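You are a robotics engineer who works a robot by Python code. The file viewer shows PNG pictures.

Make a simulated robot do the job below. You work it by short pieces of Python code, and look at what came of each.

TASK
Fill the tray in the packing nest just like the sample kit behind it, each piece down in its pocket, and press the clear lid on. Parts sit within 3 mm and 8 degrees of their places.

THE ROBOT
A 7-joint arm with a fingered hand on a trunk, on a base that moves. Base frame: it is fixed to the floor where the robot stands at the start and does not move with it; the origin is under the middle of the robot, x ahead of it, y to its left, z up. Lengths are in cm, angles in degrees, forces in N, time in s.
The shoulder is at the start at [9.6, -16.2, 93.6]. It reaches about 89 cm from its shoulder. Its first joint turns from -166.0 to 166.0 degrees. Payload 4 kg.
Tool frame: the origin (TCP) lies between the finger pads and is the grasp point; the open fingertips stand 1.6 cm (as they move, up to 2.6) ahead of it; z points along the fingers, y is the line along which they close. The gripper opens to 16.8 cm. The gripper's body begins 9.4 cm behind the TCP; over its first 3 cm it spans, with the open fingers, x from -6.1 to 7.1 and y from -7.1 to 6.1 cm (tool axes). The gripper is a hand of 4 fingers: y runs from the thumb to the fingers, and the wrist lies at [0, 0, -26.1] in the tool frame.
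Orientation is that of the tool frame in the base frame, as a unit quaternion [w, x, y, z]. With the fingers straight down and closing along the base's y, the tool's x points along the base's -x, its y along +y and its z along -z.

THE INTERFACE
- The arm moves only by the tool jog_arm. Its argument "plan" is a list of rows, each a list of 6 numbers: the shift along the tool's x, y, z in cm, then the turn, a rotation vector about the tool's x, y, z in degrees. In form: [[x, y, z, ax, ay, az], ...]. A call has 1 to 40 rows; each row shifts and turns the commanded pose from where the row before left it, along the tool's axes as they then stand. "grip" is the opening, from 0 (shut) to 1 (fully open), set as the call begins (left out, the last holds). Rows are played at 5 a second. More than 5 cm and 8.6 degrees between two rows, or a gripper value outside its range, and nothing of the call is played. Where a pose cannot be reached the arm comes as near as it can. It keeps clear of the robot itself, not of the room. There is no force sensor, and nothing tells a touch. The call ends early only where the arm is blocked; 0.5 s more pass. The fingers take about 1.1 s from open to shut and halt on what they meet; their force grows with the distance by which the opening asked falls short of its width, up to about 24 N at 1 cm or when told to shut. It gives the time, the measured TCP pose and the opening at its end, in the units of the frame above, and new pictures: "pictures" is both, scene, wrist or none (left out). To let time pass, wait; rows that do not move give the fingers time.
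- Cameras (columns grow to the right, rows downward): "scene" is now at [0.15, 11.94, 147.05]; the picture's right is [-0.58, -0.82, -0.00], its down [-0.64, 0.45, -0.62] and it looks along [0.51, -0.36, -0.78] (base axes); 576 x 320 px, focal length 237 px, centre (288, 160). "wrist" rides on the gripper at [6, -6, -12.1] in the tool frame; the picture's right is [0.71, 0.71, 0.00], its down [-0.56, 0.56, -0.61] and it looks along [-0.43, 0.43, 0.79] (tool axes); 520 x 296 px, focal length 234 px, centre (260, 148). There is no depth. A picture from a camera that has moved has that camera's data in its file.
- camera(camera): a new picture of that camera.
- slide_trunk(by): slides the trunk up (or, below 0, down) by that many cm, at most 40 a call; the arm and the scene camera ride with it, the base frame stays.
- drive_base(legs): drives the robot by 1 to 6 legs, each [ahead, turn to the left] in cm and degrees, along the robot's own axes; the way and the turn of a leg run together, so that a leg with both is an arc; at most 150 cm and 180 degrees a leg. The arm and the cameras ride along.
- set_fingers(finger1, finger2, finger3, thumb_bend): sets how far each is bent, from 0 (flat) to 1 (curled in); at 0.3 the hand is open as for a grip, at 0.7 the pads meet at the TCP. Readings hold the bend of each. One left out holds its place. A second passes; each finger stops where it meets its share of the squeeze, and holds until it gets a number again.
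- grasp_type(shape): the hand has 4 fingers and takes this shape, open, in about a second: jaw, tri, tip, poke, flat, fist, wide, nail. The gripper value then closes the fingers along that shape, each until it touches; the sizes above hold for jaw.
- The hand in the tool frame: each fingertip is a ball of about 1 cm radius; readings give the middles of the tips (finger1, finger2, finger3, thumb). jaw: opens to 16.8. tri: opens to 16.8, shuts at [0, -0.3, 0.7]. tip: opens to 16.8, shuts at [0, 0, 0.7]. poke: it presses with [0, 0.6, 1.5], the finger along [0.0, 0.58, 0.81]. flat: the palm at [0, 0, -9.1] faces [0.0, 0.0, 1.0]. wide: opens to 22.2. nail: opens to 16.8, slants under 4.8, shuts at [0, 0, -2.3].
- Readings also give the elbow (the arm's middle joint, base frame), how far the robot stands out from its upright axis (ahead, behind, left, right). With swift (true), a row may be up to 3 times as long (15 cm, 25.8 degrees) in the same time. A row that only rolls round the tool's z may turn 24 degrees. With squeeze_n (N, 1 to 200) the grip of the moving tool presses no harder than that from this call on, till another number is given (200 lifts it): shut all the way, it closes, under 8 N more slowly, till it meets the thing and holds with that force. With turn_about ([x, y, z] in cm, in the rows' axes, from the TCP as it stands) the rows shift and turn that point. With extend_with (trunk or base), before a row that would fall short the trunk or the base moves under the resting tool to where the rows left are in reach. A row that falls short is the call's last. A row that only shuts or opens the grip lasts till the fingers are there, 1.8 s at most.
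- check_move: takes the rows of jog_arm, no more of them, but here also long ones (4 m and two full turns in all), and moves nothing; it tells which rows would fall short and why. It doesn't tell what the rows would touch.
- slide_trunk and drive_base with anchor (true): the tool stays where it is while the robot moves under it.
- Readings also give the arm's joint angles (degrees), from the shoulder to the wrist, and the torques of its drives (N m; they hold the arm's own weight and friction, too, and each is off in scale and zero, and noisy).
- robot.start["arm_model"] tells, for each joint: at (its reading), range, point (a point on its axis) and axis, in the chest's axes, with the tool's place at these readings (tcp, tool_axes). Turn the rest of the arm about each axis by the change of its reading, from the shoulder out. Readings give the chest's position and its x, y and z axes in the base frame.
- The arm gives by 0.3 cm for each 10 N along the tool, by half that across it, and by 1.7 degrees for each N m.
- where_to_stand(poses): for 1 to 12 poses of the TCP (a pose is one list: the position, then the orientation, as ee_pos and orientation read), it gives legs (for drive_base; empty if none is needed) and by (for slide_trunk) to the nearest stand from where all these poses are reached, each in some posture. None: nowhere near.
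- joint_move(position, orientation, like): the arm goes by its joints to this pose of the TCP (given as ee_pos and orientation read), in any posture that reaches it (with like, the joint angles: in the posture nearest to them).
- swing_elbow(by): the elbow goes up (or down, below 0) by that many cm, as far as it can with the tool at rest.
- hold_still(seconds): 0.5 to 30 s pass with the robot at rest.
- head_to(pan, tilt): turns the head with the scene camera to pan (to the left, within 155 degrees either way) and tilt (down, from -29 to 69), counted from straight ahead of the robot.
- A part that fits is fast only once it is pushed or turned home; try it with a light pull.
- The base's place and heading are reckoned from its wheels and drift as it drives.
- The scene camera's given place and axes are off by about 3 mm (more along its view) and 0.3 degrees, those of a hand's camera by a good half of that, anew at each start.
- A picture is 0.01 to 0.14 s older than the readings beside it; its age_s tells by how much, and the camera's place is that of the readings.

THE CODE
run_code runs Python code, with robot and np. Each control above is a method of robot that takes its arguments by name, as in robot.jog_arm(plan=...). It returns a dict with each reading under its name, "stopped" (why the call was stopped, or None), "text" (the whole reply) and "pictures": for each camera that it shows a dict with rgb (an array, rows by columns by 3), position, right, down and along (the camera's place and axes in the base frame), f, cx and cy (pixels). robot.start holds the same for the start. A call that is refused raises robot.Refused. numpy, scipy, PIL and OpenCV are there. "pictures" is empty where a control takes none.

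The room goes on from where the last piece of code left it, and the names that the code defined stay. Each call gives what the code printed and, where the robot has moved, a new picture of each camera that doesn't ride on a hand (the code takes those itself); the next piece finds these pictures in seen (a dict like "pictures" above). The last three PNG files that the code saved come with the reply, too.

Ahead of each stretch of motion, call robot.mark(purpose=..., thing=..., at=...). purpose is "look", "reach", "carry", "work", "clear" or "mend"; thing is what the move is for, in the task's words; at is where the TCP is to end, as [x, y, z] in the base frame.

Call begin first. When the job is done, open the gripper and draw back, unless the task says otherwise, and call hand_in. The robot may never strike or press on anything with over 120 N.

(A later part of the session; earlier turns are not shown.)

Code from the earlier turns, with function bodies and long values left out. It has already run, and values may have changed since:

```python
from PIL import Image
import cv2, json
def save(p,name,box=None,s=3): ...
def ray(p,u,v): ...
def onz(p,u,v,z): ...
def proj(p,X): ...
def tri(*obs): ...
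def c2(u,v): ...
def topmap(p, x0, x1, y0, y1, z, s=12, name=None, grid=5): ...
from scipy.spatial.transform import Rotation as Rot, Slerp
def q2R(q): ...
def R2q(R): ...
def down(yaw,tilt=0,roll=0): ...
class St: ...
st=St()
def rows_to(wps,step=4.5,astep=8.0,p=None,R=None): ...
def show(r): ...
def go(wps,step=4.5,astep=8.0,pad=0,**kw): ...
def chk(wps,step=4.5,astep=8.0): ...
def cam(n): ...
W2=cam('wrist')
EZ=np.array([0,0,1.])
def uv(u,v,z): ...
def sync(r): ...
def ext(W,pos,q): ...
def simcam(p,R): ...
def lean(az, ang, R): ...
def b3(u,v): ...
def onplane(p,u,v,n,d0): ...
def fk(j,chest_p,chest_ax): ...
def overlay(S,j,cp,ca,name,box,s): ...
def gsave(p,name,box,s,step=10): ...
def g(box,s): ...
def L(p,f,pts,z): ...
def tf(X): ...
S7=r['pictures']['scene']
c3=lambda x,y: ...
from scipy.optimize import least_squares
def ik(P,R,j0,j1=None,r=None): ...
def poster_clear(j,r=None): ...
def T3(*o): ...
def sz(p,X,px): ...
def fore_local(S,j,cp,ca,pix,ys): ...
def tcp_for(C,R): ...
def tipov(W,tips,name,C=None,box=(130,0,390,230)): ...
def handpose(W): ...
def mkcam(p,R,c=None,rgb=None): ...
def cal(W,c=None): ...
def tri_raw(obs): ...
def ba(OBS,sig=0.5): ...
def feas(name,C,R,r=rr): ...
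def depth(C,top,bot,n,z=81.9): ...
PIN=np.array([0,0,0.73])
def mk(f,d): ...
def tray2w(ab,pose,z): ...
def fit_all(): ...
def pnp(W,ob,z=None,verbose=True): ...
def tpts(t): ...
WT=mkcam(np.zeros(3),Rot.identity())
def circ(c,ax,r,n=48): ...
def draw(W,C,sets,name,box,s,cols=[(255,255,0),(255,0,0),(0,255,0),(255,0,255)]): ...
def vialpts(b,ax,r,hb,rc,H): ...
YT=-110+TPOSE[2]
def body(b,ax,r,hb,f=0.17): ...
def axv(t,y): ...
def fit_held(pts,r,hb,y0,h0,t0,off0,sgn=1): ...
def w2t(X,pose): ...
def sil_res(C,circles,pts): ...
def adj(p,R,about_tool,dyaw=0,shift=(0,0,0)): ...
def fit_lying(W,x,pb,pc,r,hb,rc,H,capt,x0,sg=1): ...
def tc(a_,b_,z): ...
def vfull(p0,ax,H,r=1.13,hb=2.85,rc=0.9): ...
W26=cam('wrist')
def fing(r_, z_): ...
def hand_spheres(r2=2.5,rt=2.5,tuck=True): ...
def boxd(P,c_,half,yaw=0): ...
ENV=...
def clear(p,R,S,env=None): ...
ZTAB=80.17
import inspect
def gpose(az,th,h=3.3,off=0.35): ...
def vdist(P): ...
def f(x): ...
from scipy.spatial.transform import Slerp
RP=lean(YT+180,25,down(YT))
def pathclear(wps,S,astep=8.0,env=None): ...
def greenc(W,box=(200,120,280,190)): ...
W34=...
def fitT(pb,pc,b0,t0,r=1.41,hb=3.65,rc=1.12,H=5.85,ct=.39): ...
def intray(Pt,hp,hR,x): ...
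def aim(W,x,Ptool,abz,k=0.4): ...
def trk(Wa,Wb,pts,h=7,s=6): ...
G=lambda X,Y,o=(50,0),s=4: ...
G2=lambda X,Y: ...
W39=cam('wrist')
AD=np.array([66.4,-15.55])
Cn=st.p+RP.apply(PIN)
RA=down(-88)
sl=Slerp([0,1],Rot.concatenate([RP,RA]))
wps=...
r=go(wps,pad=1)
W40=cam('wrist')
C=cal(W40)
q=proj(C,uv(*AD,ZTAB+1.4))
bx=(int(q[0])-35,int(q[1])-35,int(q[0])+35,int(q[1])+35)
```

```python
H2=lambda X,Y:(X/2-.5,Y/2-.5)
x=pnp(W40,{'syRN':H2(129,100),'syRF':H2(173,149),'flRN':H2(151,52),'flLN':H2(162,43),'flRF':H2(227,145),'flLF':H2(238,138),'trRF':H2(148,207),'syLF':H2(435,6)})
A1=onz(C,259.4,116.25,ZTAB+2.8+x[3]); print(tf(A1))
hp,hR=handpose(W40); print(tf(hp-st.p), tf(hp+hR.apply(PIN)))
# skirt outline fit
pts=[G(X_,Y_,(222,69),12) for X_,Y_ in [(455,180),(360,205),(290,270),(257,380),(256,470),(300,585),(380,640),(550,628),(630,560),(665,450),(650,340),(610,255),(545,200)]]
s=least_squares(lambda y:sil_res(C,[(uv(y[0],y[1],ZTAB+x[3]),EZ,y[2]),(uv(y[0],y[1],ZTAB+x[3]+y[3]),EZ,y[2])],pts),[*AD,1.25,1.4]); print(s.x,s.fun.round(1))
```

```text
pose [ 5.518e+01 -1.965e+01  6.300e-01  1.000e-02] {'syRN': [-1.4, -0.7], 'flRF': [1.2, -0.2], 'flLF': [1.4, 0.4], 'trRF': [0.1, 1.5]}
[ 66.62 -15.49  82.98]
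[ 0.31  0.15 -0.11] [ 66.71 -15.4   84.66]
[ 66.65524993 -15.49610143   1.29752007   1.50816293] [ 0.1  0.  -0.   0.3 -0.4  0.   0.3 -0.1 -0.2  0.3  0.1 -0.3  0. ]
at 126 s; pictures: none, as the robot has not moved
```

```python
r=go([(st.p+uv(0.06,-0.03,-2.2),RA,2.2),(st.p+uv(0.08,-0.04,-2.98),RA,1)],pad=1); W41=cam('wrist')
C=cal(W41); hp,hR=handpose(W41); print(tf(hp+hR.apply(PIN)))
bx=(222,80,302,160)
draw(W41,WT,[np.vstack([circ(PIN+[0,0,1.55-h_],EZ,r_) for h_,r_ in ((0,1.28),(1.5,1.28),(2.8,.5))])],'g.png',bx,11)
```

```text
t 127.5 pos [57.28, -37.41, 82.46] dpos [ 0.14 -0.02 -0.06] drot [-0.2 -0.1 -0.4] gap 3.34 stopped None
  joints [78.8, -78.0, 47.7, 84.8, 0.3, 47.4, -11.2] tq [0.24, -0.25, -20.4, -5.19, 0.01, -0.05, 0.04] tips [[2.12, -0.01, -2.66], [-0.01, 2.84, 0.72], [-2.11, -0.05, -2.63], [0.02, -2.88, 0.67]] bend [0.73, 0.61, 0.73, 0.61]
[ 66.55 -15.69  81.77]
at 127 s; pictures: scene, g.png
```

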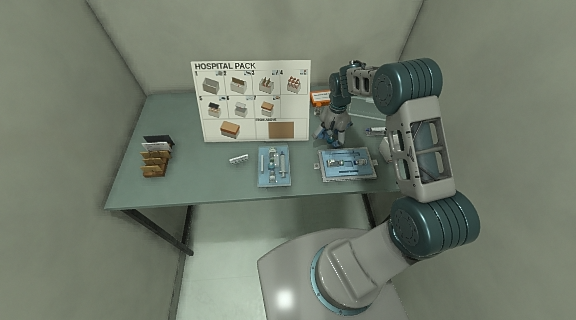

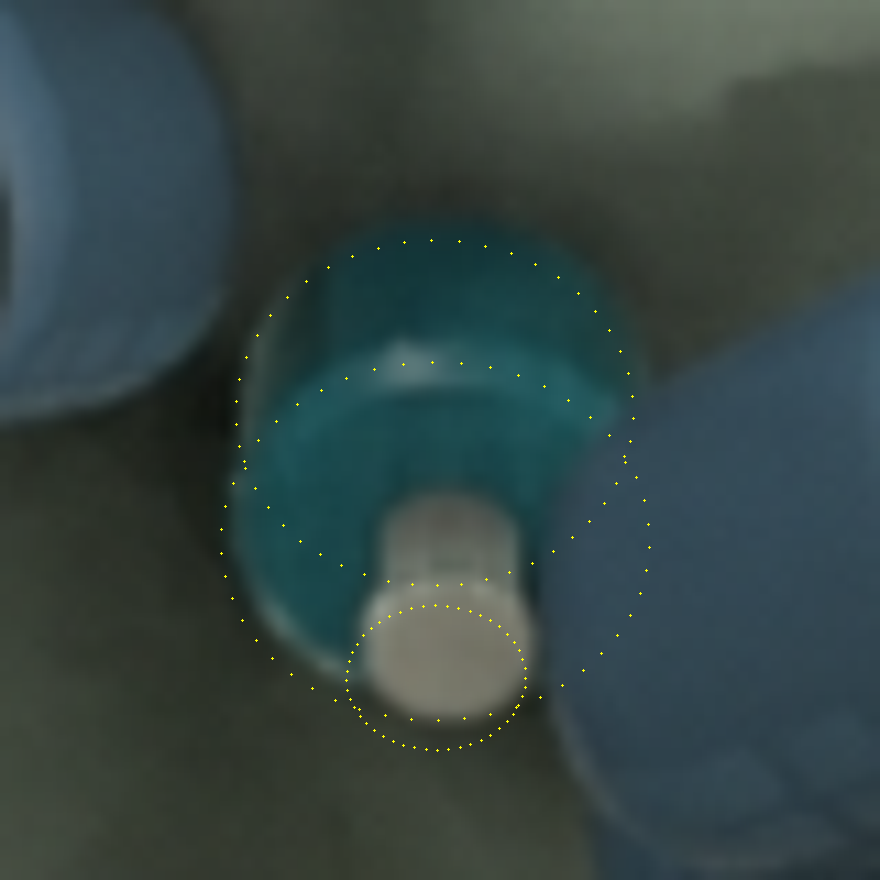

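```python
r=go([(st.p+RA.apply([0.1,0,0.2]),RA)])
r=robot.set_fingers(finger2=0.655,thumb_bend=0.655); show(r)
r=robot.jog_arm(plan=[[0]*6]*1); show(r)
W42=cam('wrist')
draw(W42,WT,[np.vstack([circ(PIN+[0,0,1.45-h_],EZ,r_) for h_,r_ in ((0,1.28),(1.5,1.28),(2.8,.5))])],'g.png',bx,11)
```

```text
t 128.0 pos [57.23, -37.37, 82.21] dpos [ 0.09 -0.08 -0.11] drot [-0.2 -0.1 -0.4] gap 3.34 stopped None
  joints [78.6, -78.0, 48.0, 84.8, 0.3, 47.2, -11.0] tq [-0.48, 0.01, -20.19, -5.11, -0.01, -0.02, 0.01] tips [[2.12, -0.01, -2.66], [-0.01, 2.84, 0.72], [-2.11, -0.05, -2.63], [0.02, -2.88, 0.67]] bend [0.73, 0.61, 0.73, 0.61]
t 129.3 pos [57.23, -37.37, 82.22] dpos [ 0.09 -0.08 -0.1 ] drot [-0.2 -0.1 -0.4] gap 2.93 stopped None
  joints [78.6, -78.0, 48.0, 84.8, 0.3, 47.2, -11.0] tq [-0.26, 0.07, -20.29, -5.4, -0.03, 0.02, -0.01] tips [[2.12, -0.01, -2.66], [-0.02, 2.38, 0.67], [-2.11, -0.05, -2.63], [-0.11, -2.01, 0.76]] bend [0.73, 0.63, 0.73, 0.65]
t 130.0 pos [57.24, -37.36, 82.25] dpos [ 0.1  -0.07 -0.07] drot [-0.2 -0.2 -0.4] gap 2.91 stopped None
  joints [78.6, -78.0, 47.9, 84.8, 0.3, 47.2, -11.0] tq [-0.03, 0.19, -19.98, -4.98, -0.03, 0.05, 0.0] tips [[2.12, -0.01, -2.66], [-0.02, 2.18, 0.79], [-2.11, -0.05, -2.63], [-0.11, -2.01, 0.76]] bend [0.73, 0.64, 0.73, 0.65]
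at 130 s; pictures: scene, g.png
```

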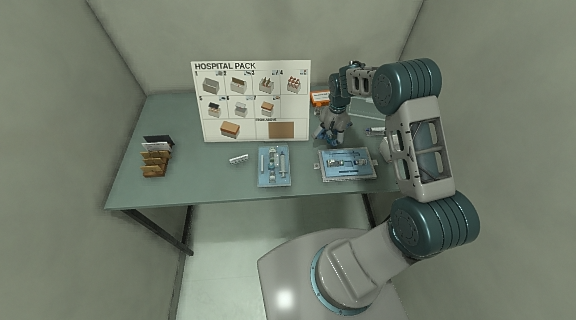

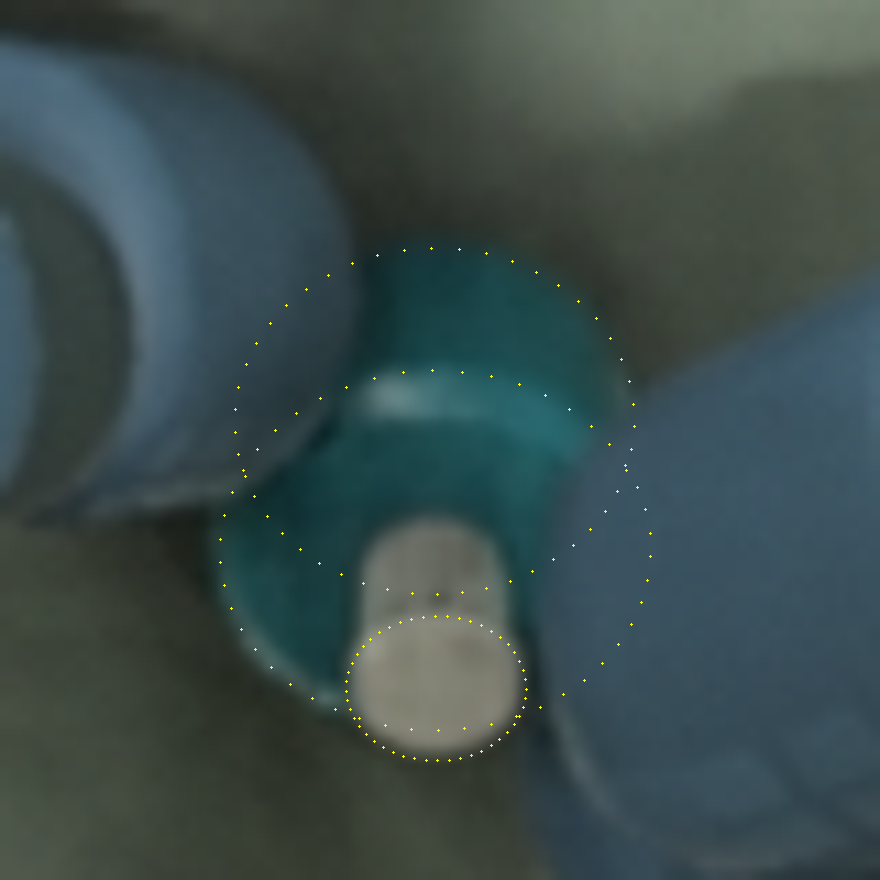

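```python
r=robot.set_fingers(finger2=0.658,thumb_bend=0.655); show(r)
W43=cam('wrist')
TC=np.array([55.05,-19.68,0.45]); RA2=down(YT)
robot.mark(purpose='carry',thing='vial adapter',at=[float(x_) for x_ in tcp_for(tc(-0.81,-0.615,1.2),RA2)])
sl=Slerp([0,1],Rot.concatenate([RA,RA2]))
wps=[(st.p+[0,0,3.2],RA,1.6),(tcp_for(uv(61,-19.3,85.8),sl(.6)),sl(.6),3),(tcp_for(tc(-0.81,-0.615,3.3),RA2),RA2,3),(tcp_for(tc(-0.81,-0.615,2.3),RA2),RA2,1)]
ts=r['fingertips'][1][1]-r['fingertips'][3][1]; print(ts)
if 3.6<ts<4.2:
    r=go(wps,pad=1); W44=cam('wrist')
    Image.fromarray(W44['rgb']).resize((1040,592),Image.BICUBIC).save('w.png')
    draw(W44,WT,[np.vstack([circ(PIN+[0,0,1.45-h_],EZ,r_) for h_,r_ in ((0,1.28),(1.5,1.28),(2.8,.5))])],'g.png',bx,11)
```

```text
t 130.9 pos [57.24, -37.36, 82.24] dpos [ 0.1  -0.07 -0.08] drot [-0.2 -0.1 -0.4] gap 2.87 stopped None
  joints [78.6, -78.0, 47.9, 84.8, 0.3, 47.2, -11.0] tq [-0.08, 0.2, -20.19, -5.27, -0.04, 0.03, -0.01] tips [[2.12, -0.01, -2.66], [0.0, 2.14, 0.73], [-2.11, -0.05, -2.63], [0.0, -1.97, 0.57]] bend [0.73, 0.64, 0.73, 0.65]
4.11
t 133.4 pos [44.13, -37.59, 84.84] dpos [ 0.1   0.04 -0.04] drot [-0.3  0.2 -0.2] gap 2.87 stopped None
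  joints [97.0, -93.3, 32.0, 109.0, 0.4, 39.1, 7.3] tq [-0.57, 0.6, -16.5, -5.04, -0.07, 0.11, -0.03] tips [[2.12, -0.01, -2.66], [0.0, 2.14, 0.73], [-2.11, -0.05, -2.63], [0.0, -1.97, 0.57]] bend [0.73, 0.64, 0.73, 0.65]
at 133 s; pictures: scene, w.png, g.png
```

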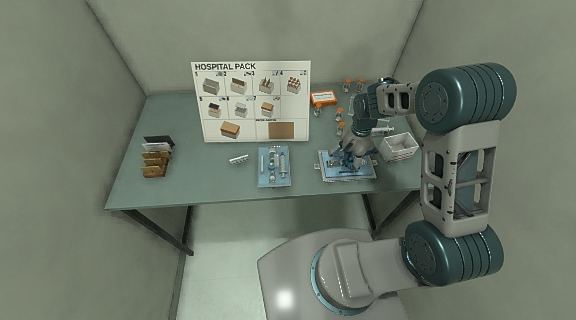

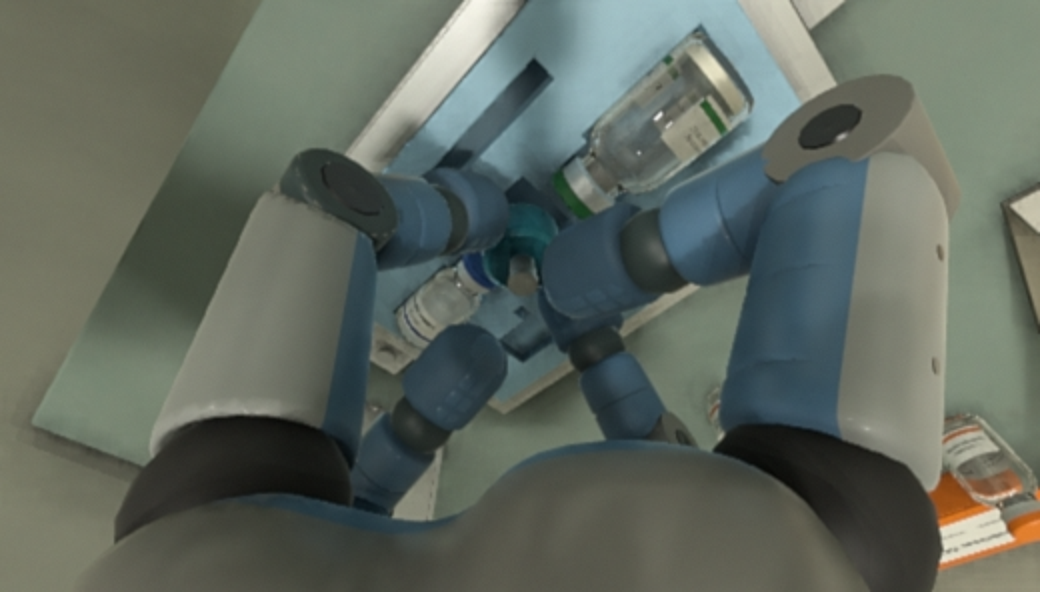

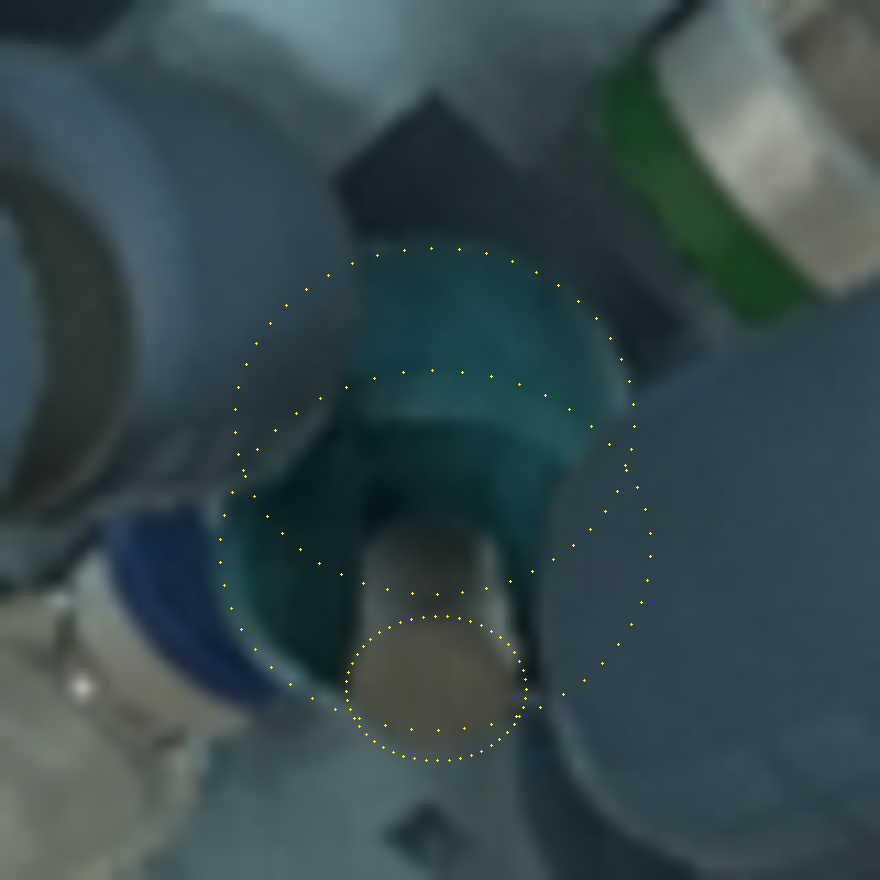

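```python
gsave(W44,'g.png',(240,5,380,115),7)
gsave(W44,'g2.png',(170,110,300,215),8)
```

```text
at 133 s; pictures: g.png, g2.png
```

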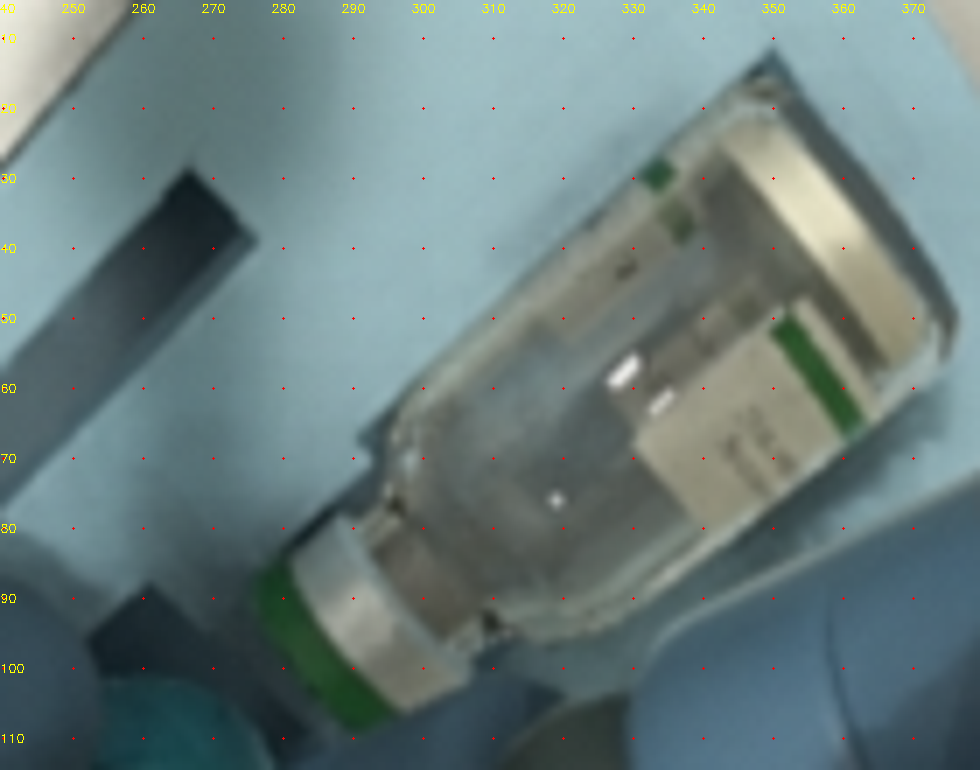

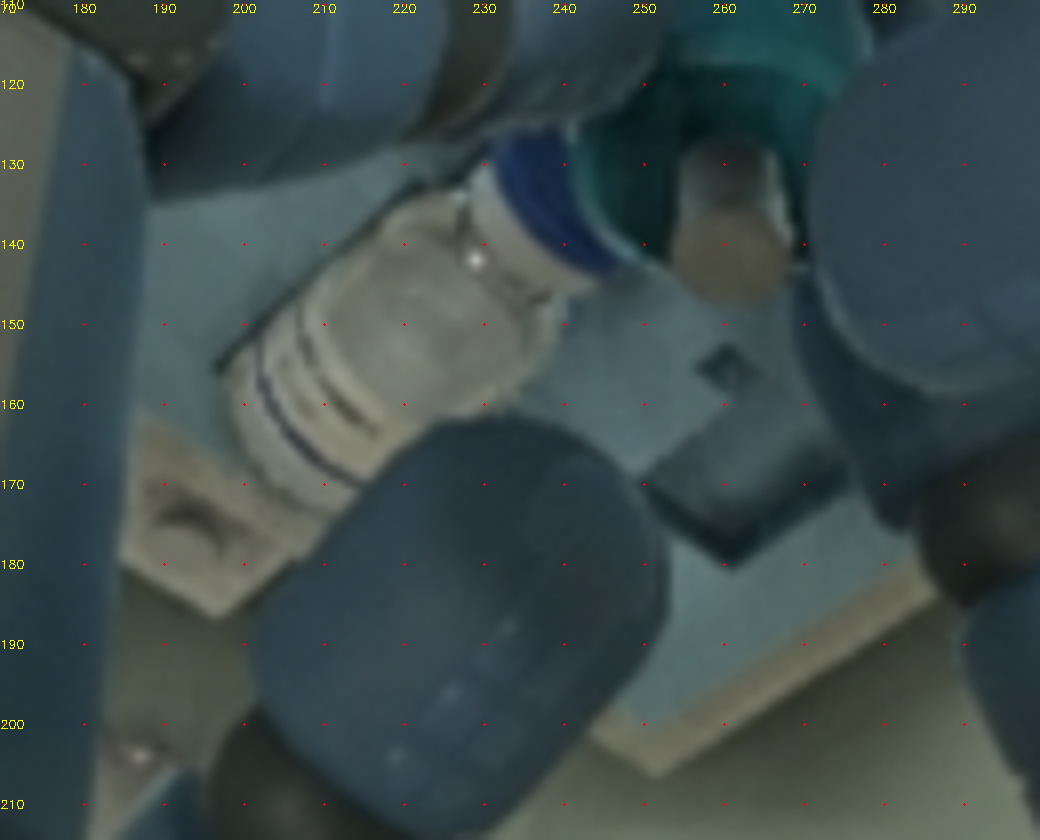

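```python
ob={'lfLN':(266.6,28.3),'lfLF':(276.5,39.0),'gbN':(350.0,11.2),'gsN':(290.3,67.3),'adLN':(261.0,87.6),'flRN':(256.0,155.5),'flLN':(260.4,152.2),'syRN':(249.2,170.3),'syRF':(261.2,181.2),'trRF':(251.0,201.3),'bbN':(196.0,156.3)}
x=pnp(W44,ob); hp,hR=handpose(W44)
adb=PIN+[-0.02,-0.02,1.5]
print(intray([adb,PIN],hp,hR,x), tf(hp-st.p))
pb=[(297,61.5),(310,48),(330,30),(345,16.5),(353,17),(362,28),(371,40),(376.5,50),(373,57.5),(360,69),(345,81),(331,91.5)]
pc=[(275.7,88.5),(278,84.7),(278,96),(284,104),(290,109),(295,108)]
_=fit_lying(W44,x,pb,pc,1.41,3.65,1.12,5.83,.39,[-0.35,7.4,0.3,0,0],sg=-1)
```

```text
pose [ 5.513e+01 -1.972e+01  6.600e-01  1.000e-02] {'syRN': [-2.4, 1.0]}
[[-0.81 -0.64  0.75]
 [-0.79 -0.61  2.25]] [ 0.11 -0.03 -0.05]
a,b,z,yaw,tilt,H [-0.55  7.34  0.77  0.72 -4.05  5.75] [ 0.3  0.4  0.1 -0.1  0.2  0.2  0.3 -0.6 -0.7  0.5  1.   0.8  0.3 -0.6
  1.   0.9  0.5 -3. ] [0.03 0.02 0.07 0.49 1.09 0.04]
[[-0.55  7.34  0.77]
 [-0.48  1.61  0.36]]
at 133 s; pictures: none, as the robot has not moved
```

```python
r=go([(st.p+uv(0.03,0.01,-1.05),RA2,0.55)],pad=1); W45=cam('wrist')
draw(W45,WT,[np.vstack([circ(PIN+[0,0,1.45-h_],EZ,r_) for h_,r_ in ((0,1.28),(1.5,1.28),(2.8,.5))])],'g.png',bx,11)
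gsave(W45,'g2.png',(170,5,380,215),5)
```

```text
t 134.1 pos [44.09, -37.57, 83.82] dpos [ 0.03  0.06 -0.01] drot [-0.3  0.2 -0.1] gap 2.87 stopped None
  joints [96.7, -93.1, 33.4, 109.1, 0.4, 37.5, 7.3] tq [-0.55, 0.32, -16.54, -4.58, -0.01, -0.05, 0.01] tips [[2.12, -0.01, -2.66], [0.0, 2.14, 0.73], [-2.11, -0.05, -2.63], [0.0, -1.97, 0.57]] bend [0.73, 0.64, 0.73, 0.65]
at 134 s; pictures: scene, g.png, g2.png
```

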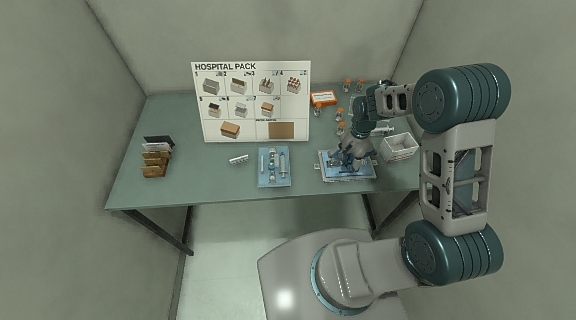

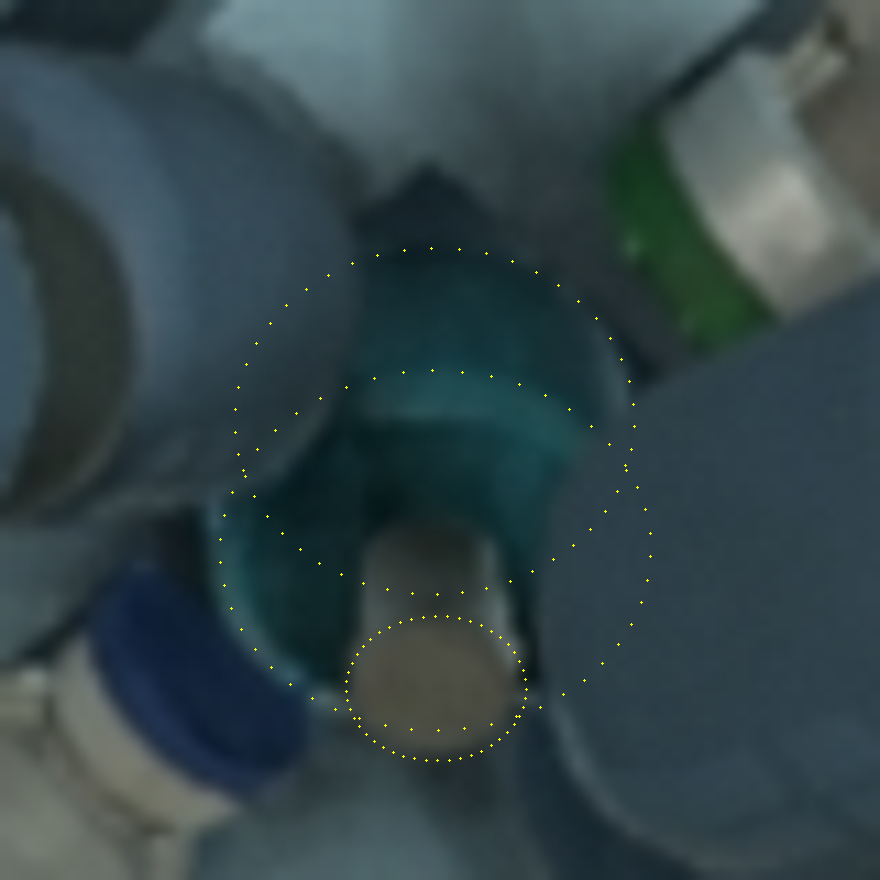

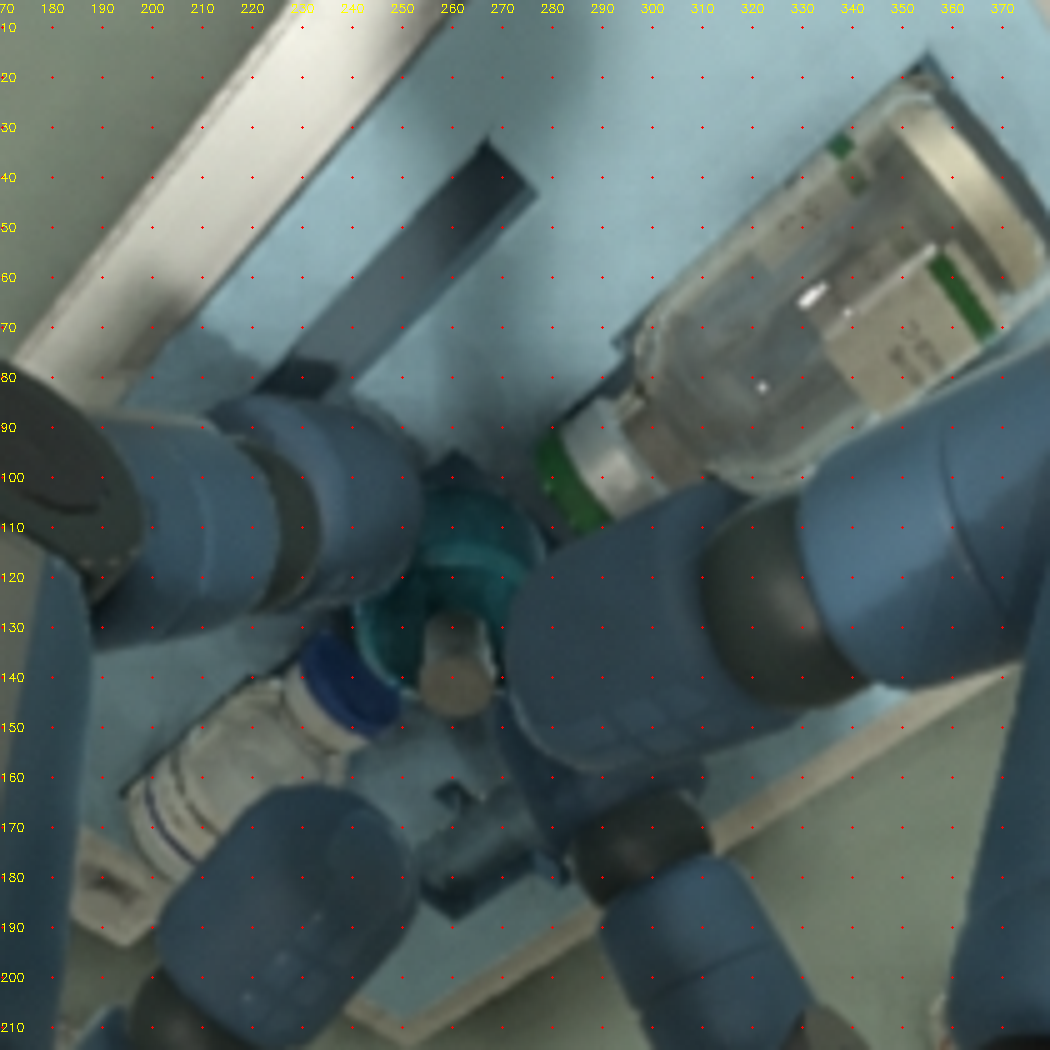

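```python
robot.mark(purpose='clear',thing='vial adapter',at=[float(x_) for x_ in st.p+[0,0,3]])
r=robot.set_fingers(finger2=0.61,thumb_bend=0.61); show(r)
W46=cam('wrist')
draw(W46,WT,[np.vstack([circ(PIN+[0,0,2.0-h_],EZ,r_) for h_,r_ in ((0,1.28),(1.5,1.28),(2.8,.5))])],'g.png',bx,11)
SY=uv(70,-37,82)
tiles=[]
for k,v in list(globals().items()):
    if isinstance(v,dict) and 'rgb' in v and 'position' in v and v['rgb'] is not None and k not in('C','WT'):
        try:
            q=proj(v,SY); d=(SY-np.array(v['position']))@np.array(v['along']); h_,w_=v['rgb'].shape[:2]
        except Exception as e: continue
        if d>0 and 0<q[0]<w_ and 0<q[1]<h_:
            hw=int(9*v['f']/d); t=Image.fromarray(v['rgb']).crop((int(q[0])-hw,int(q[1])-hw,int(q[0])+hw,int(q[1])+hw)).resize((200,200),Image.BICUBIC); t=np.array(t); cv2.putText(t,k+' %d'%d,(2,14),0,0.5,(255,255,0),1); tiles.append((d,t))
tiles=[t for d,t in sorted(tiles,key=lambda z:z[0])][:42]
while len(tiles)%7: tiles.append(np.zeros((200,200,3),np.uint8))
Image.fromarray(np.vstack([np.hstack(tiles[i:i+7]) for i in range(0,len(tiles),7)])).save('t.png')
```

```text
t 135.3 pos [44.08, -37.58, 83.84] dpos [0.02 0.05 0.01] drot [-0.3  0.2 -0.1] gap 3.35 stopped None
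  joints [96.7, -93.1, 33.3, 109.1, 0.4, 37.5, 7.3] tq [-0.35, 0.16, -16.71, -4.66, -0.01, 0.01, 0.01] tips [[2.12, -0.01, -2.66], [0.03, 2.68, 0.76], [-2.11, -0.05, -2.63], [-0.01, -2.88, 0.78]] bend [0.73, 0.62, 0.73, 0.61]
at 135 s; pictures: scene, g.png, t.png
```

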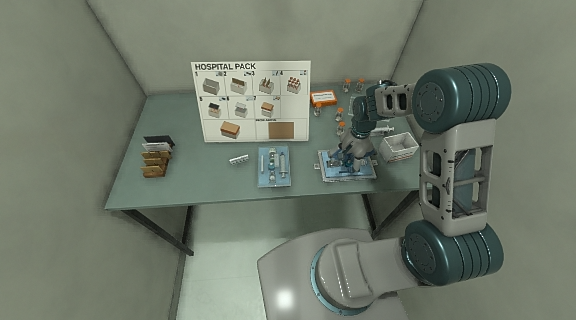

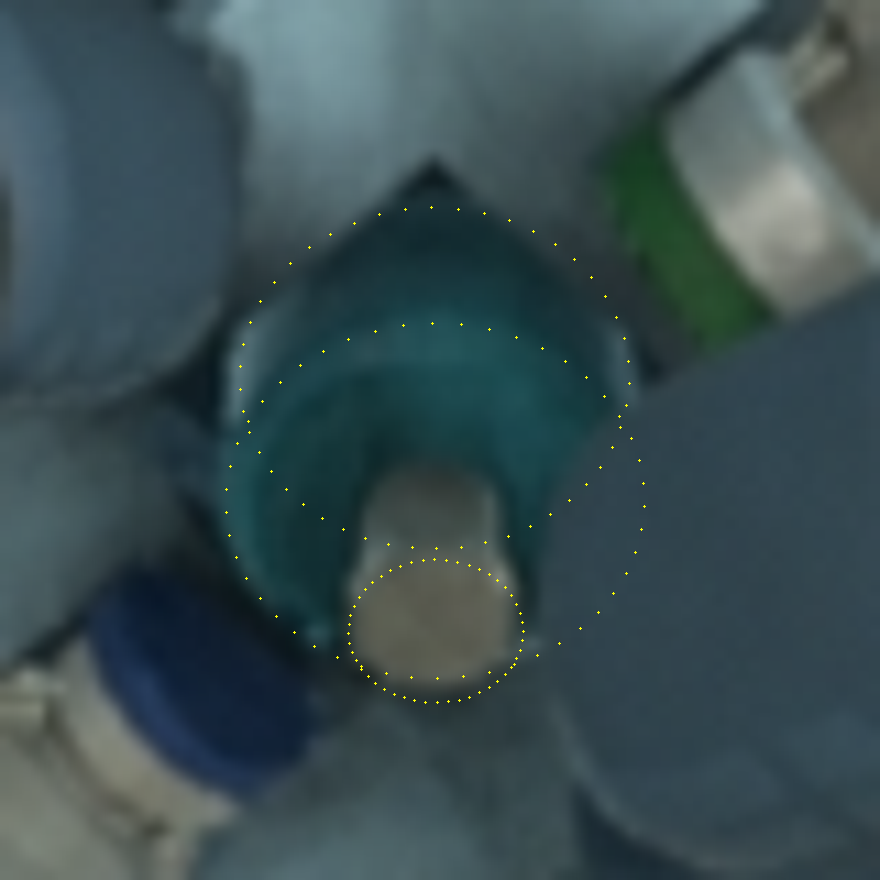

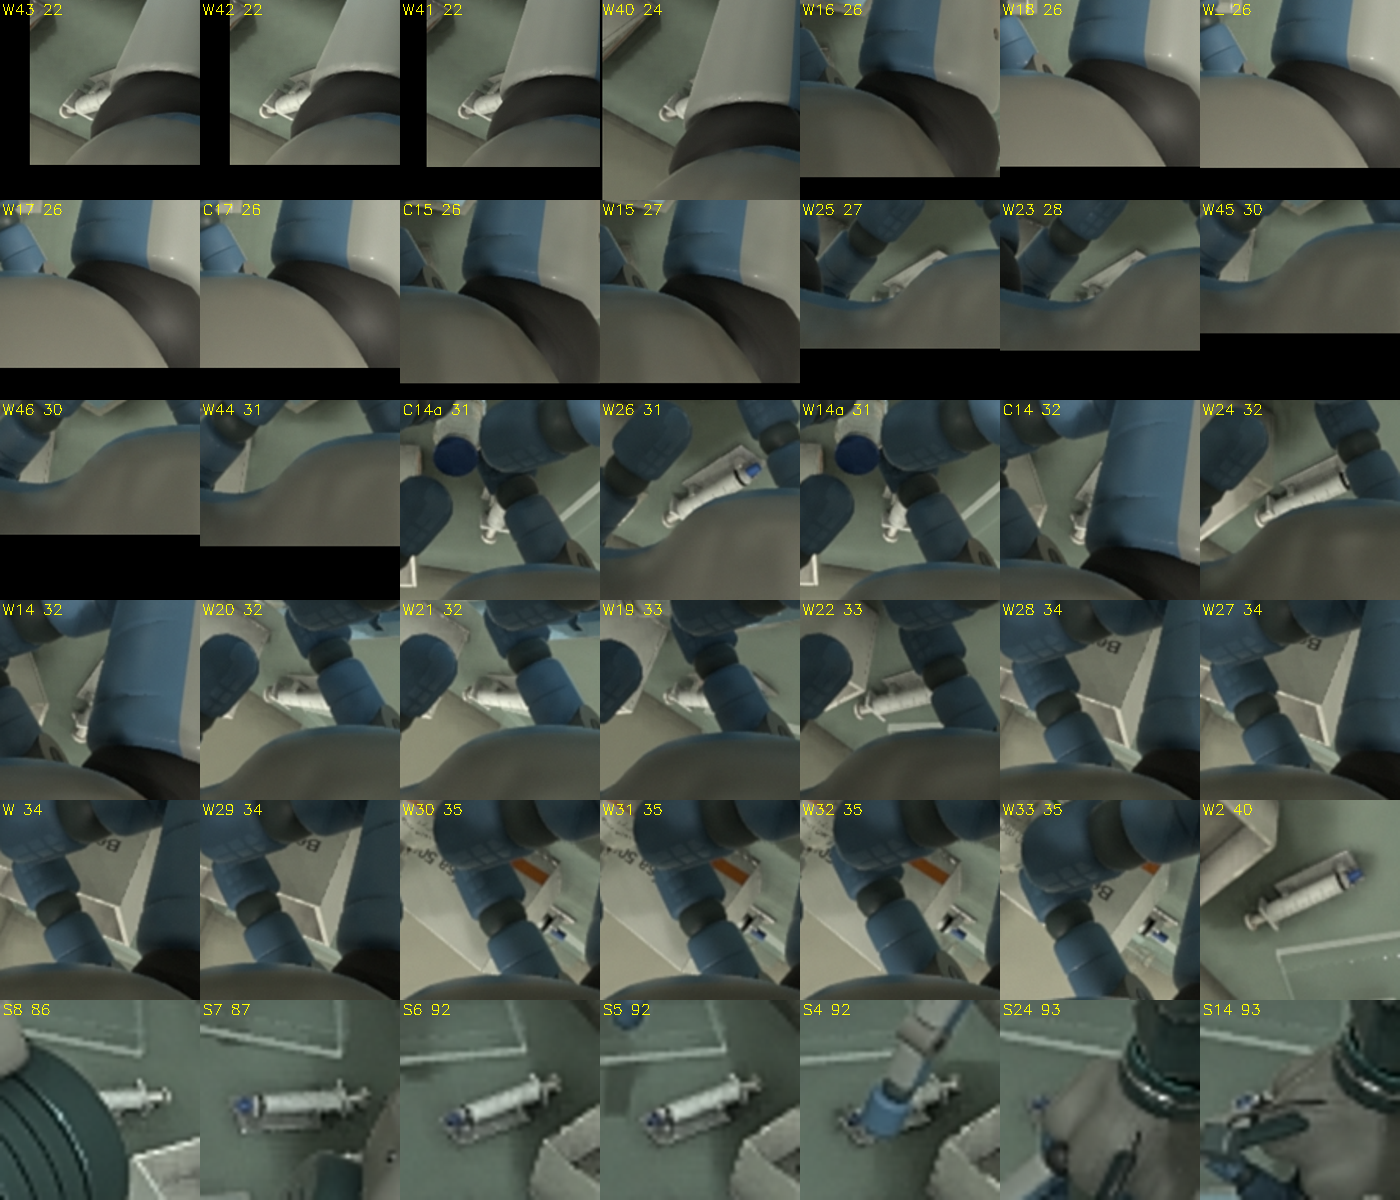

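```python
def tile(v,P,half,size=600):
    q=proj(v,P); d=(P-np.array(v['position']))@np.array(v['along']); hw=int(half*v['f']/d); s=max(1,size//(2*hw)); bx=(int(q[0])-hw,int(q[1])-hw,int(q[0])+hw,int(q[1])+hw)
    gsave(v,'tmp.png',bx,s); t=np.zeros((size,size,3),np.uint8); a=np.array(Image.open('tmp.png'))[:size,:size]; t[:a.shape[0],:a.shape[1]]=a; print(bx,s); return t
Image.fromarray(np.vstack([np.hstack([tile(W26,SY,7.5,700),tile(W2,SY,7.5,700)]),np.hstack([tile(W42,uv(70,-40,82),5,700),tile(S7,SY,8,700)])])).save('t.png')
```

```text
(204, 173, 314, 283) 6
(219, 108, 303, 192) 8
(-6, 192, 94, 292) 7
(381, 143, 423, 185) 16
at 135 s; pictures: tmp.png, t.png
```

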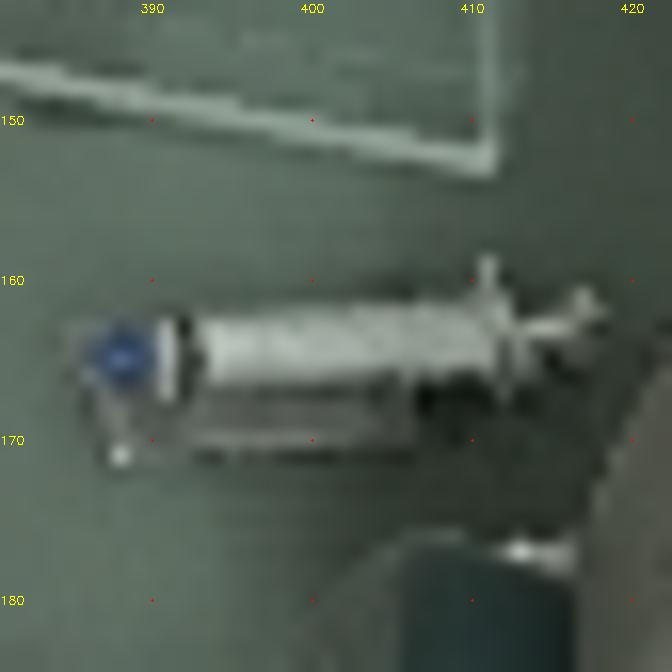

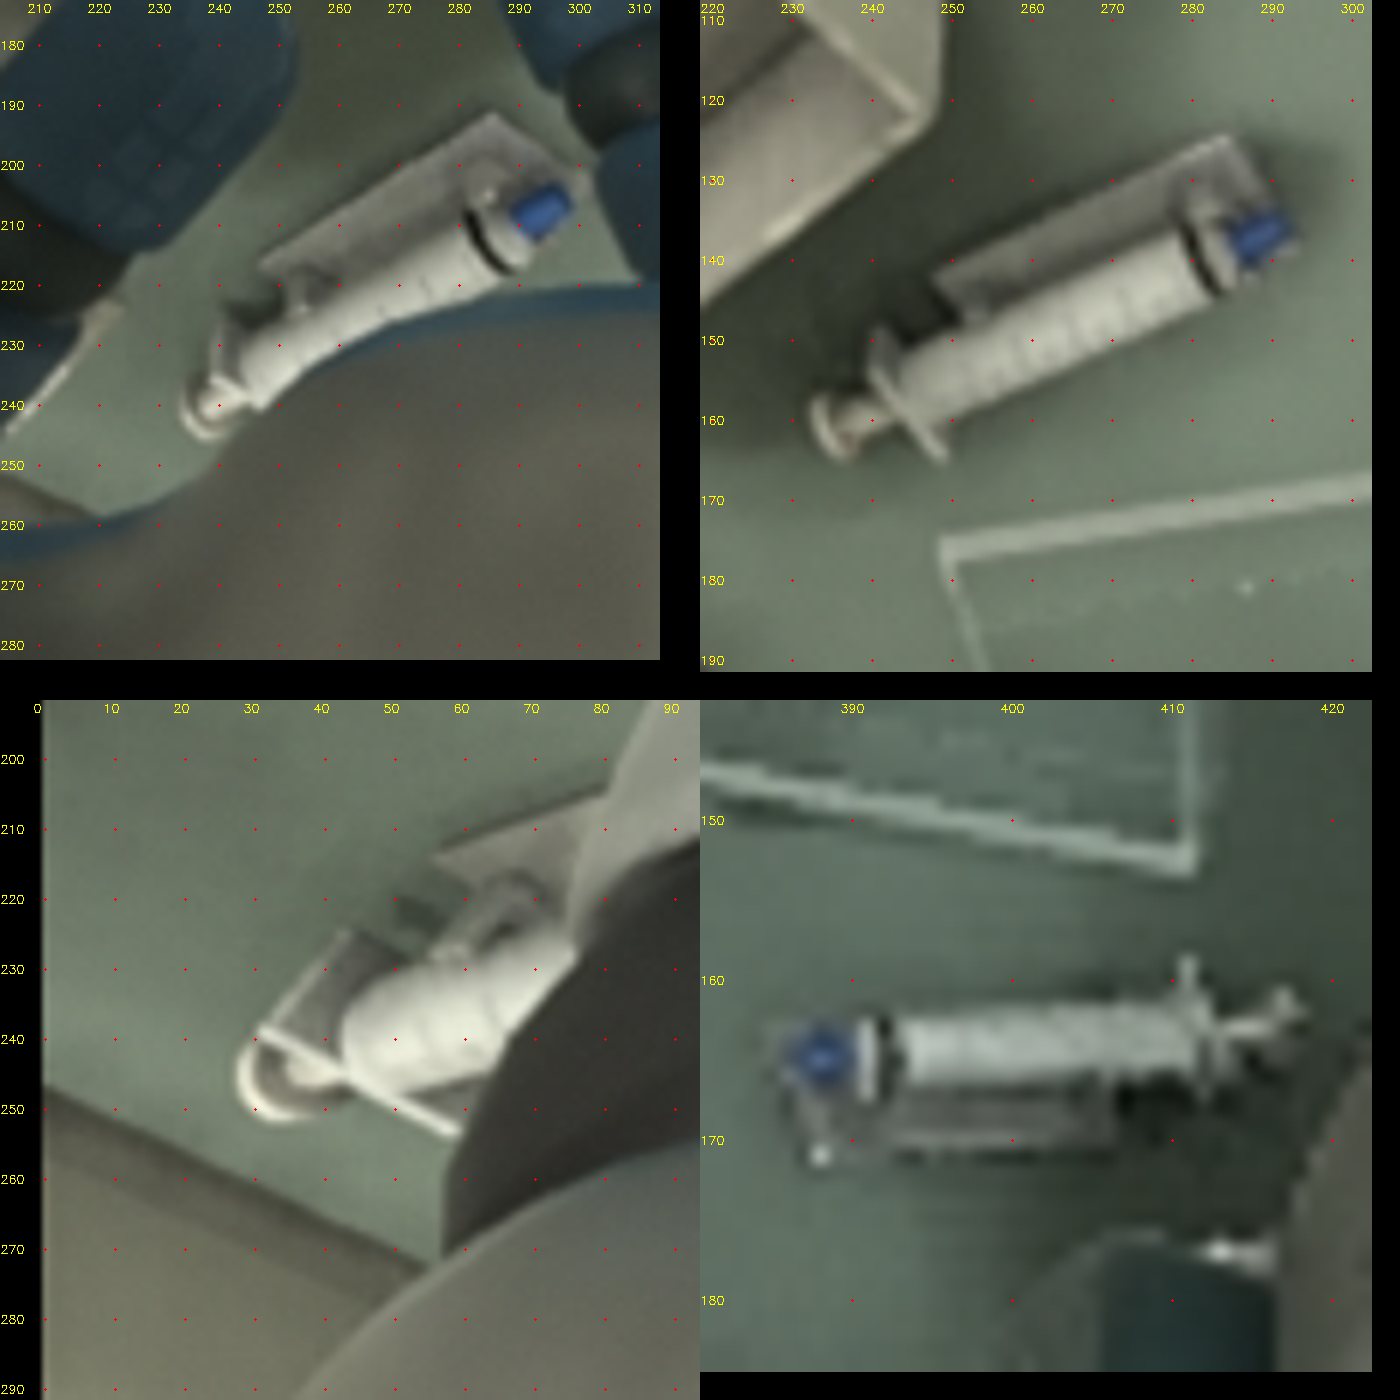

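```python
c26,c2,c42=cal(W26),cal(W2),cal(W42)
def T_(n,*o):
    X,e=tri(*o); print(n,tf(X),e); return X
tip=T_('tip',(c26,293.7,207.6),(c2,288.3,137.0),(S7,388.2,164.8))
fn=T_('fl near top',(c26,239.2,235.3),(c2,240.2,153.5),(c42,30.7,238.7))
ff=T_('fl far top',(c2,249.2,164.8),(c42,59,253.5),(S7,411,158.5))
fb=T_('fl near bot',(c26,241,224.3),(c2,241,148.5),(c42,43,224.3))
T_('plate',(c26,285.5,191.5),(c2,284.3,124.5),(S7,388,171))
T_('plate2',(c26,246.5,217),(c2,247.5,142),(c42,55,214))
T_('post1',(c26,254,223.5),(c2,253,147),(c42,57,227.5))
T_('post2',(c26,285,205),(c2,280,134))
T_('thumb',(c26,237.5,240.5),(c2,234.8,160.8),(c42,33.5,245.5),(S7,417,163))
print(tf(c26['position']),tf(c2['position']),tf(c42['position']))
print(ENV['carton'])
```

```text
tip [ 70.91 -32.04  80.93] [[-2.2, 0.5], [0.7, 1.3], [-0.7, 0.4]]
fl near top [ 69.04 -40.53  82.08] [[-2.2, 0.3], [1.4, 0.6], [1.1, -1.0]]
fl far top [ 72.29 -40.93  82.  ] [[0.1, 1.6], [0.2, -0.0], [-0.2, 0.8]]
fl near bot [ 69.11 -40.51  80.43] [[-2.6, 1.2], [1.6, 0.1], [2.1, -1.1]]
plate [ 69.08 -31.8   79.53] [[-2.5, 1.0], [0.6, 1.1], [-1.0, 0.4]]
plate2 [ 68.79 -38.97  79.93] [[-2.3, 0.2], [1.4, 0.4], [1.2, -0.3]]
post1 [ 69.4  -38.09  81.26] [[-2.7, 0.9], [1.7, 0.2], [1.8, -1.1]]
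post2 [ 70.28 -33.02  80.05] [[-2.8, -1.1], [2.0, 1.1]]
thumb [ 70.57 -42.77  81.47] [[-2.7, 1.4], [1.4, 1.4], [2.3, -1.2], [-0.4, 0.6]]
[ 49.76 -17.47 100.45] [ 47.85 -24.61 114.1 ] [ 58.73 -12.12  94.39]
(array([ 42.29930923, -57.74996484,  84.        ]), [3.6, 5.3, 3.8], 11.5)
at 135 s; pictures: none, as the robot has not moved
```

```python
def hand4(rs,rad=1.12):
    S=[]
    for dirv,r_ in zip(([1,0],[0,1],[-1,0],[0,-1]),rs):
        B,K,T_=fing(r_,.72)
        for a_,b_ in ((B,K),(K,T_)):
            for t in np.linspace(0,1,13): q=a_+(b_-a_)*t; S.append([dirv[0]*q[0],dirv[1]*q[0],q[1],rad])
        S+= [[dirv[0]*3.6,dirv[1]*3.6,-11.5,2.3]]
    S+=[[0,0,-13,4.6],[0,0,-17,3.4],[0,0,-21,3.8],[0,0,-26.1,5.2],[6.2,-6.2,-12.6,1.7],[6,-6,-14.5,1.0],[4.5,-4.5,-13.5,1.2]]
    return np.array(S)
print(fing(3.2,.72),fing(2.5,.72))
ENV['lid']=(uv(84.2,-37,81.9),[5.95,8.75,1.75],-17)
ENV['ov1']=(uv(71.9,-20.7,83),[1.2,1.2,2.9],0); ENV['ov2']=(uv(78.7,-22,83),[1.2,1.2,2.9],0)
for psi in (0,5,10,15):
  for rho in (0,6,12):
    R=lean(160,rho,down(-65+psi)); 
    a1_,a2_=np.radians(45+psi),np.radians(45-psi)
    rs=[2.26/np.sin(a1_),2.26/np.sin(a2_),2.26/np.sin(a1_),2.26/np.sin(a2_)]
    o=clear(tcp_for(uv(70,-37.2,82.3),R),R,hand4(rs)); print(psi,rho,np.round(rs,1),{k:o[k] for k in('table','carton','lid')})
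chk([(st.p+[0,0,6],RA2),(tcp_for(uv(70,-37.2,90),down(-65)),down(-65)),(tcp_for(uv(70,-37.2,82.3),down(-65)),lean(160,12,down(-65)))])
```

```text
(array([ 4.5, -9.6]), array([ 6.78345384, -4.02987985]), array([3.2 , 0.72])) (array([ 4.5, -9.6]), array([ 6.30269194, -3.85624672]), array([2.5 , 0.72]))
0 0 [3.2 3.2 3.2 3.2] {'table': 1.0, 'carton': 0.4, 'lid': 2.1}
0 6 [3.2 3.2 3.2 3.2] {'table': 0.8, 'carton': 0.9, 'lid': 1.6}
0 12 [3.2 3.2 3.2 3.2] {'table': 0.5, 'carton': 1.5, 'lid': 1.0}
5 0 [3.  3.5 3.  3.5] {'table': 1.0, 'carton': 0.6, 'lid': 2.0}
5 6 [3.  3.5 3.  3.5] {'table': 0.8, 'carton': 1.1, 'lid': 1.5}
5 12 [3.  3.5 3.  3.5] {'table': 0.5, 'carton': 1.7, 'lid': 0.9}
10 0 [2.8 3.9 2.8 3.9] {'table': 1.0, 'carton': 0.8, 'lid': 2.0}
10 6 [2.8 3.9 2.8 3.9] {'table': 0.8, 'carton': 1.4, 'lid': 1.4}
10 12 [2.8 3.9 2.8 3.9] {'table': 0.5, 'carton': 1.9, 'lid': 0.8}
15 0 [2.6 4.5 2.6 4.5] {'table': 1.0, 'carton': 1.1, 'lid': 2.0}
15 6 [2.6 4.5 2.6 4.5] {'table': 0.8, 'carton': 1.6, 'lid': 1.4}
15 12 [2.6 4.5 2.6 4.5] {'table': 0.5, 'carton': 2.2, 'lid': 0.8}
10 every row is in reach
fingertips at the last pose, as now bent (base frame): [[52.8, -57.2, 85.9], [55.4, -57.7, 81.9], [54.5, -61.0, 85.3], [50.4, -60.1, 82.8]]
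at 135 s; pictures: scene
```

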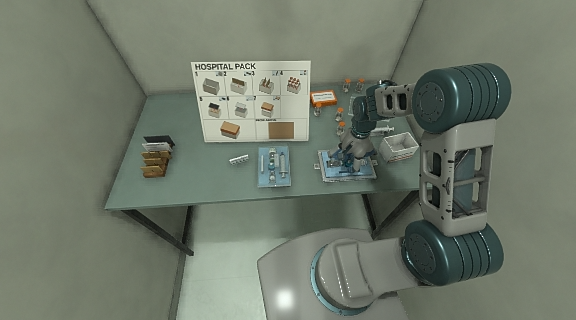

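```python
def cyld(P,c0,ax,L,r):
    d=P-c0; t=d@ax; rr=np.linalg.norm(d-np.outer(t,ax),axis=1); q=np.c_[rr-r,np.abs(t-L/2)-L/2]; return np.linalg.norm(np.maximum(q,0),axis=1)+np.minimum(q.max(1),0)
def parts(p,R,S,syr=False):
    P=w2t(p+R.apply(S[:,:3]),[*TC,0]); Y=np.array([0,1.,0]); Z=np.array([0,0,1.])
    o={'blue':min((cyld(P,[-.6,-7.3,.25],Y,3.3,1.13)-S[:,3]).min(),(cyld(P,[-.6,-7.3,.25],Y,4.6,.9)-S[:,3]).min()),
       'green':min((cyld(P,[-.31,3.2,.32],Y,4.2,1.42)-S[:,3]).min(),(cyld(P,[-.31,1.5,.32],Y,5.8,1.12)-S[:,3]).min()),
       'adapter':min((cyld(P,[-.81,-.615,-.85],Z,1.5,1.28)-S[:,3]).min(),(cyld(P,[-.81,-.615,-.85],Z,2.8,.5)-S[:,3]).min()),'top':(P[:,2]-S[:,3]).min()}
    return {k:round(float(v),2) for k,v in o.items()}
for rho in (0,4,8):
    R=lean(160,rho,down(YT+45))
    for zp in (1.25,1.45):
        for r_ in (2.5,3.1): print(rho,zp,r_,parts(tcp_for(tc(3.37,-0.5,zp),R),R,hand4([r_]*4,1.05)))
```

```text
0 1.25 2.5 {'blue': 0.48, 'green': -0.03, 'adapter': 0.7, 'top': 0.21}
0 1.25 3.1 {'blue': 0.1, 'green': -0.41, 'adapter': 0.66, 'top': 0.21}
0 1.45 2.5 {'blue': 0.6, 'green': 0.08, 'adapter': 0.78, 'top': 0.41}
0 1.45 3.1 {'blue': 0.2, 'green': -0.29, 'adapter': 0.74, 'top': 0.41}
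4 1.25 2.5 {'blue': 0.59, 'green': 0.05, 'adapter': 0.76, 'top': 0.09}
4 1.25 3.1 {'blue': 0.17, 'green': -0.32, 'adapter': 0.72, 'top': 0.06}
4 1.45 2.5 {'blue': 0.68, 'green': 0.15, 'adapter': 0.85, 'top': 0.29}
4 1.45 3.1 {'blue': 0.29, 'green': -0.2, 'adapter': 0.81, 'top': 0.26}
8 1.25 2.5 {'blue': 0.65, 'green': 0.12, 'adapter': 0.82, 'top': -0.04}
8 1.25 3.1 {'blue': 0.28, 'green': -0.21, 'adapter': 0.8, 'top': -0.1}
8 1.45 2.5 {'blue': 0.75, 'green': 0.23, 'adapter': 0.91, 'top': 0.16}
8 1.45 3.1 {'blue': 0.4, 'green': -0.08, 'adapter': 0.9, 'top': 0.1}
at 135 s; pictures: none, as the robot has not moved
```

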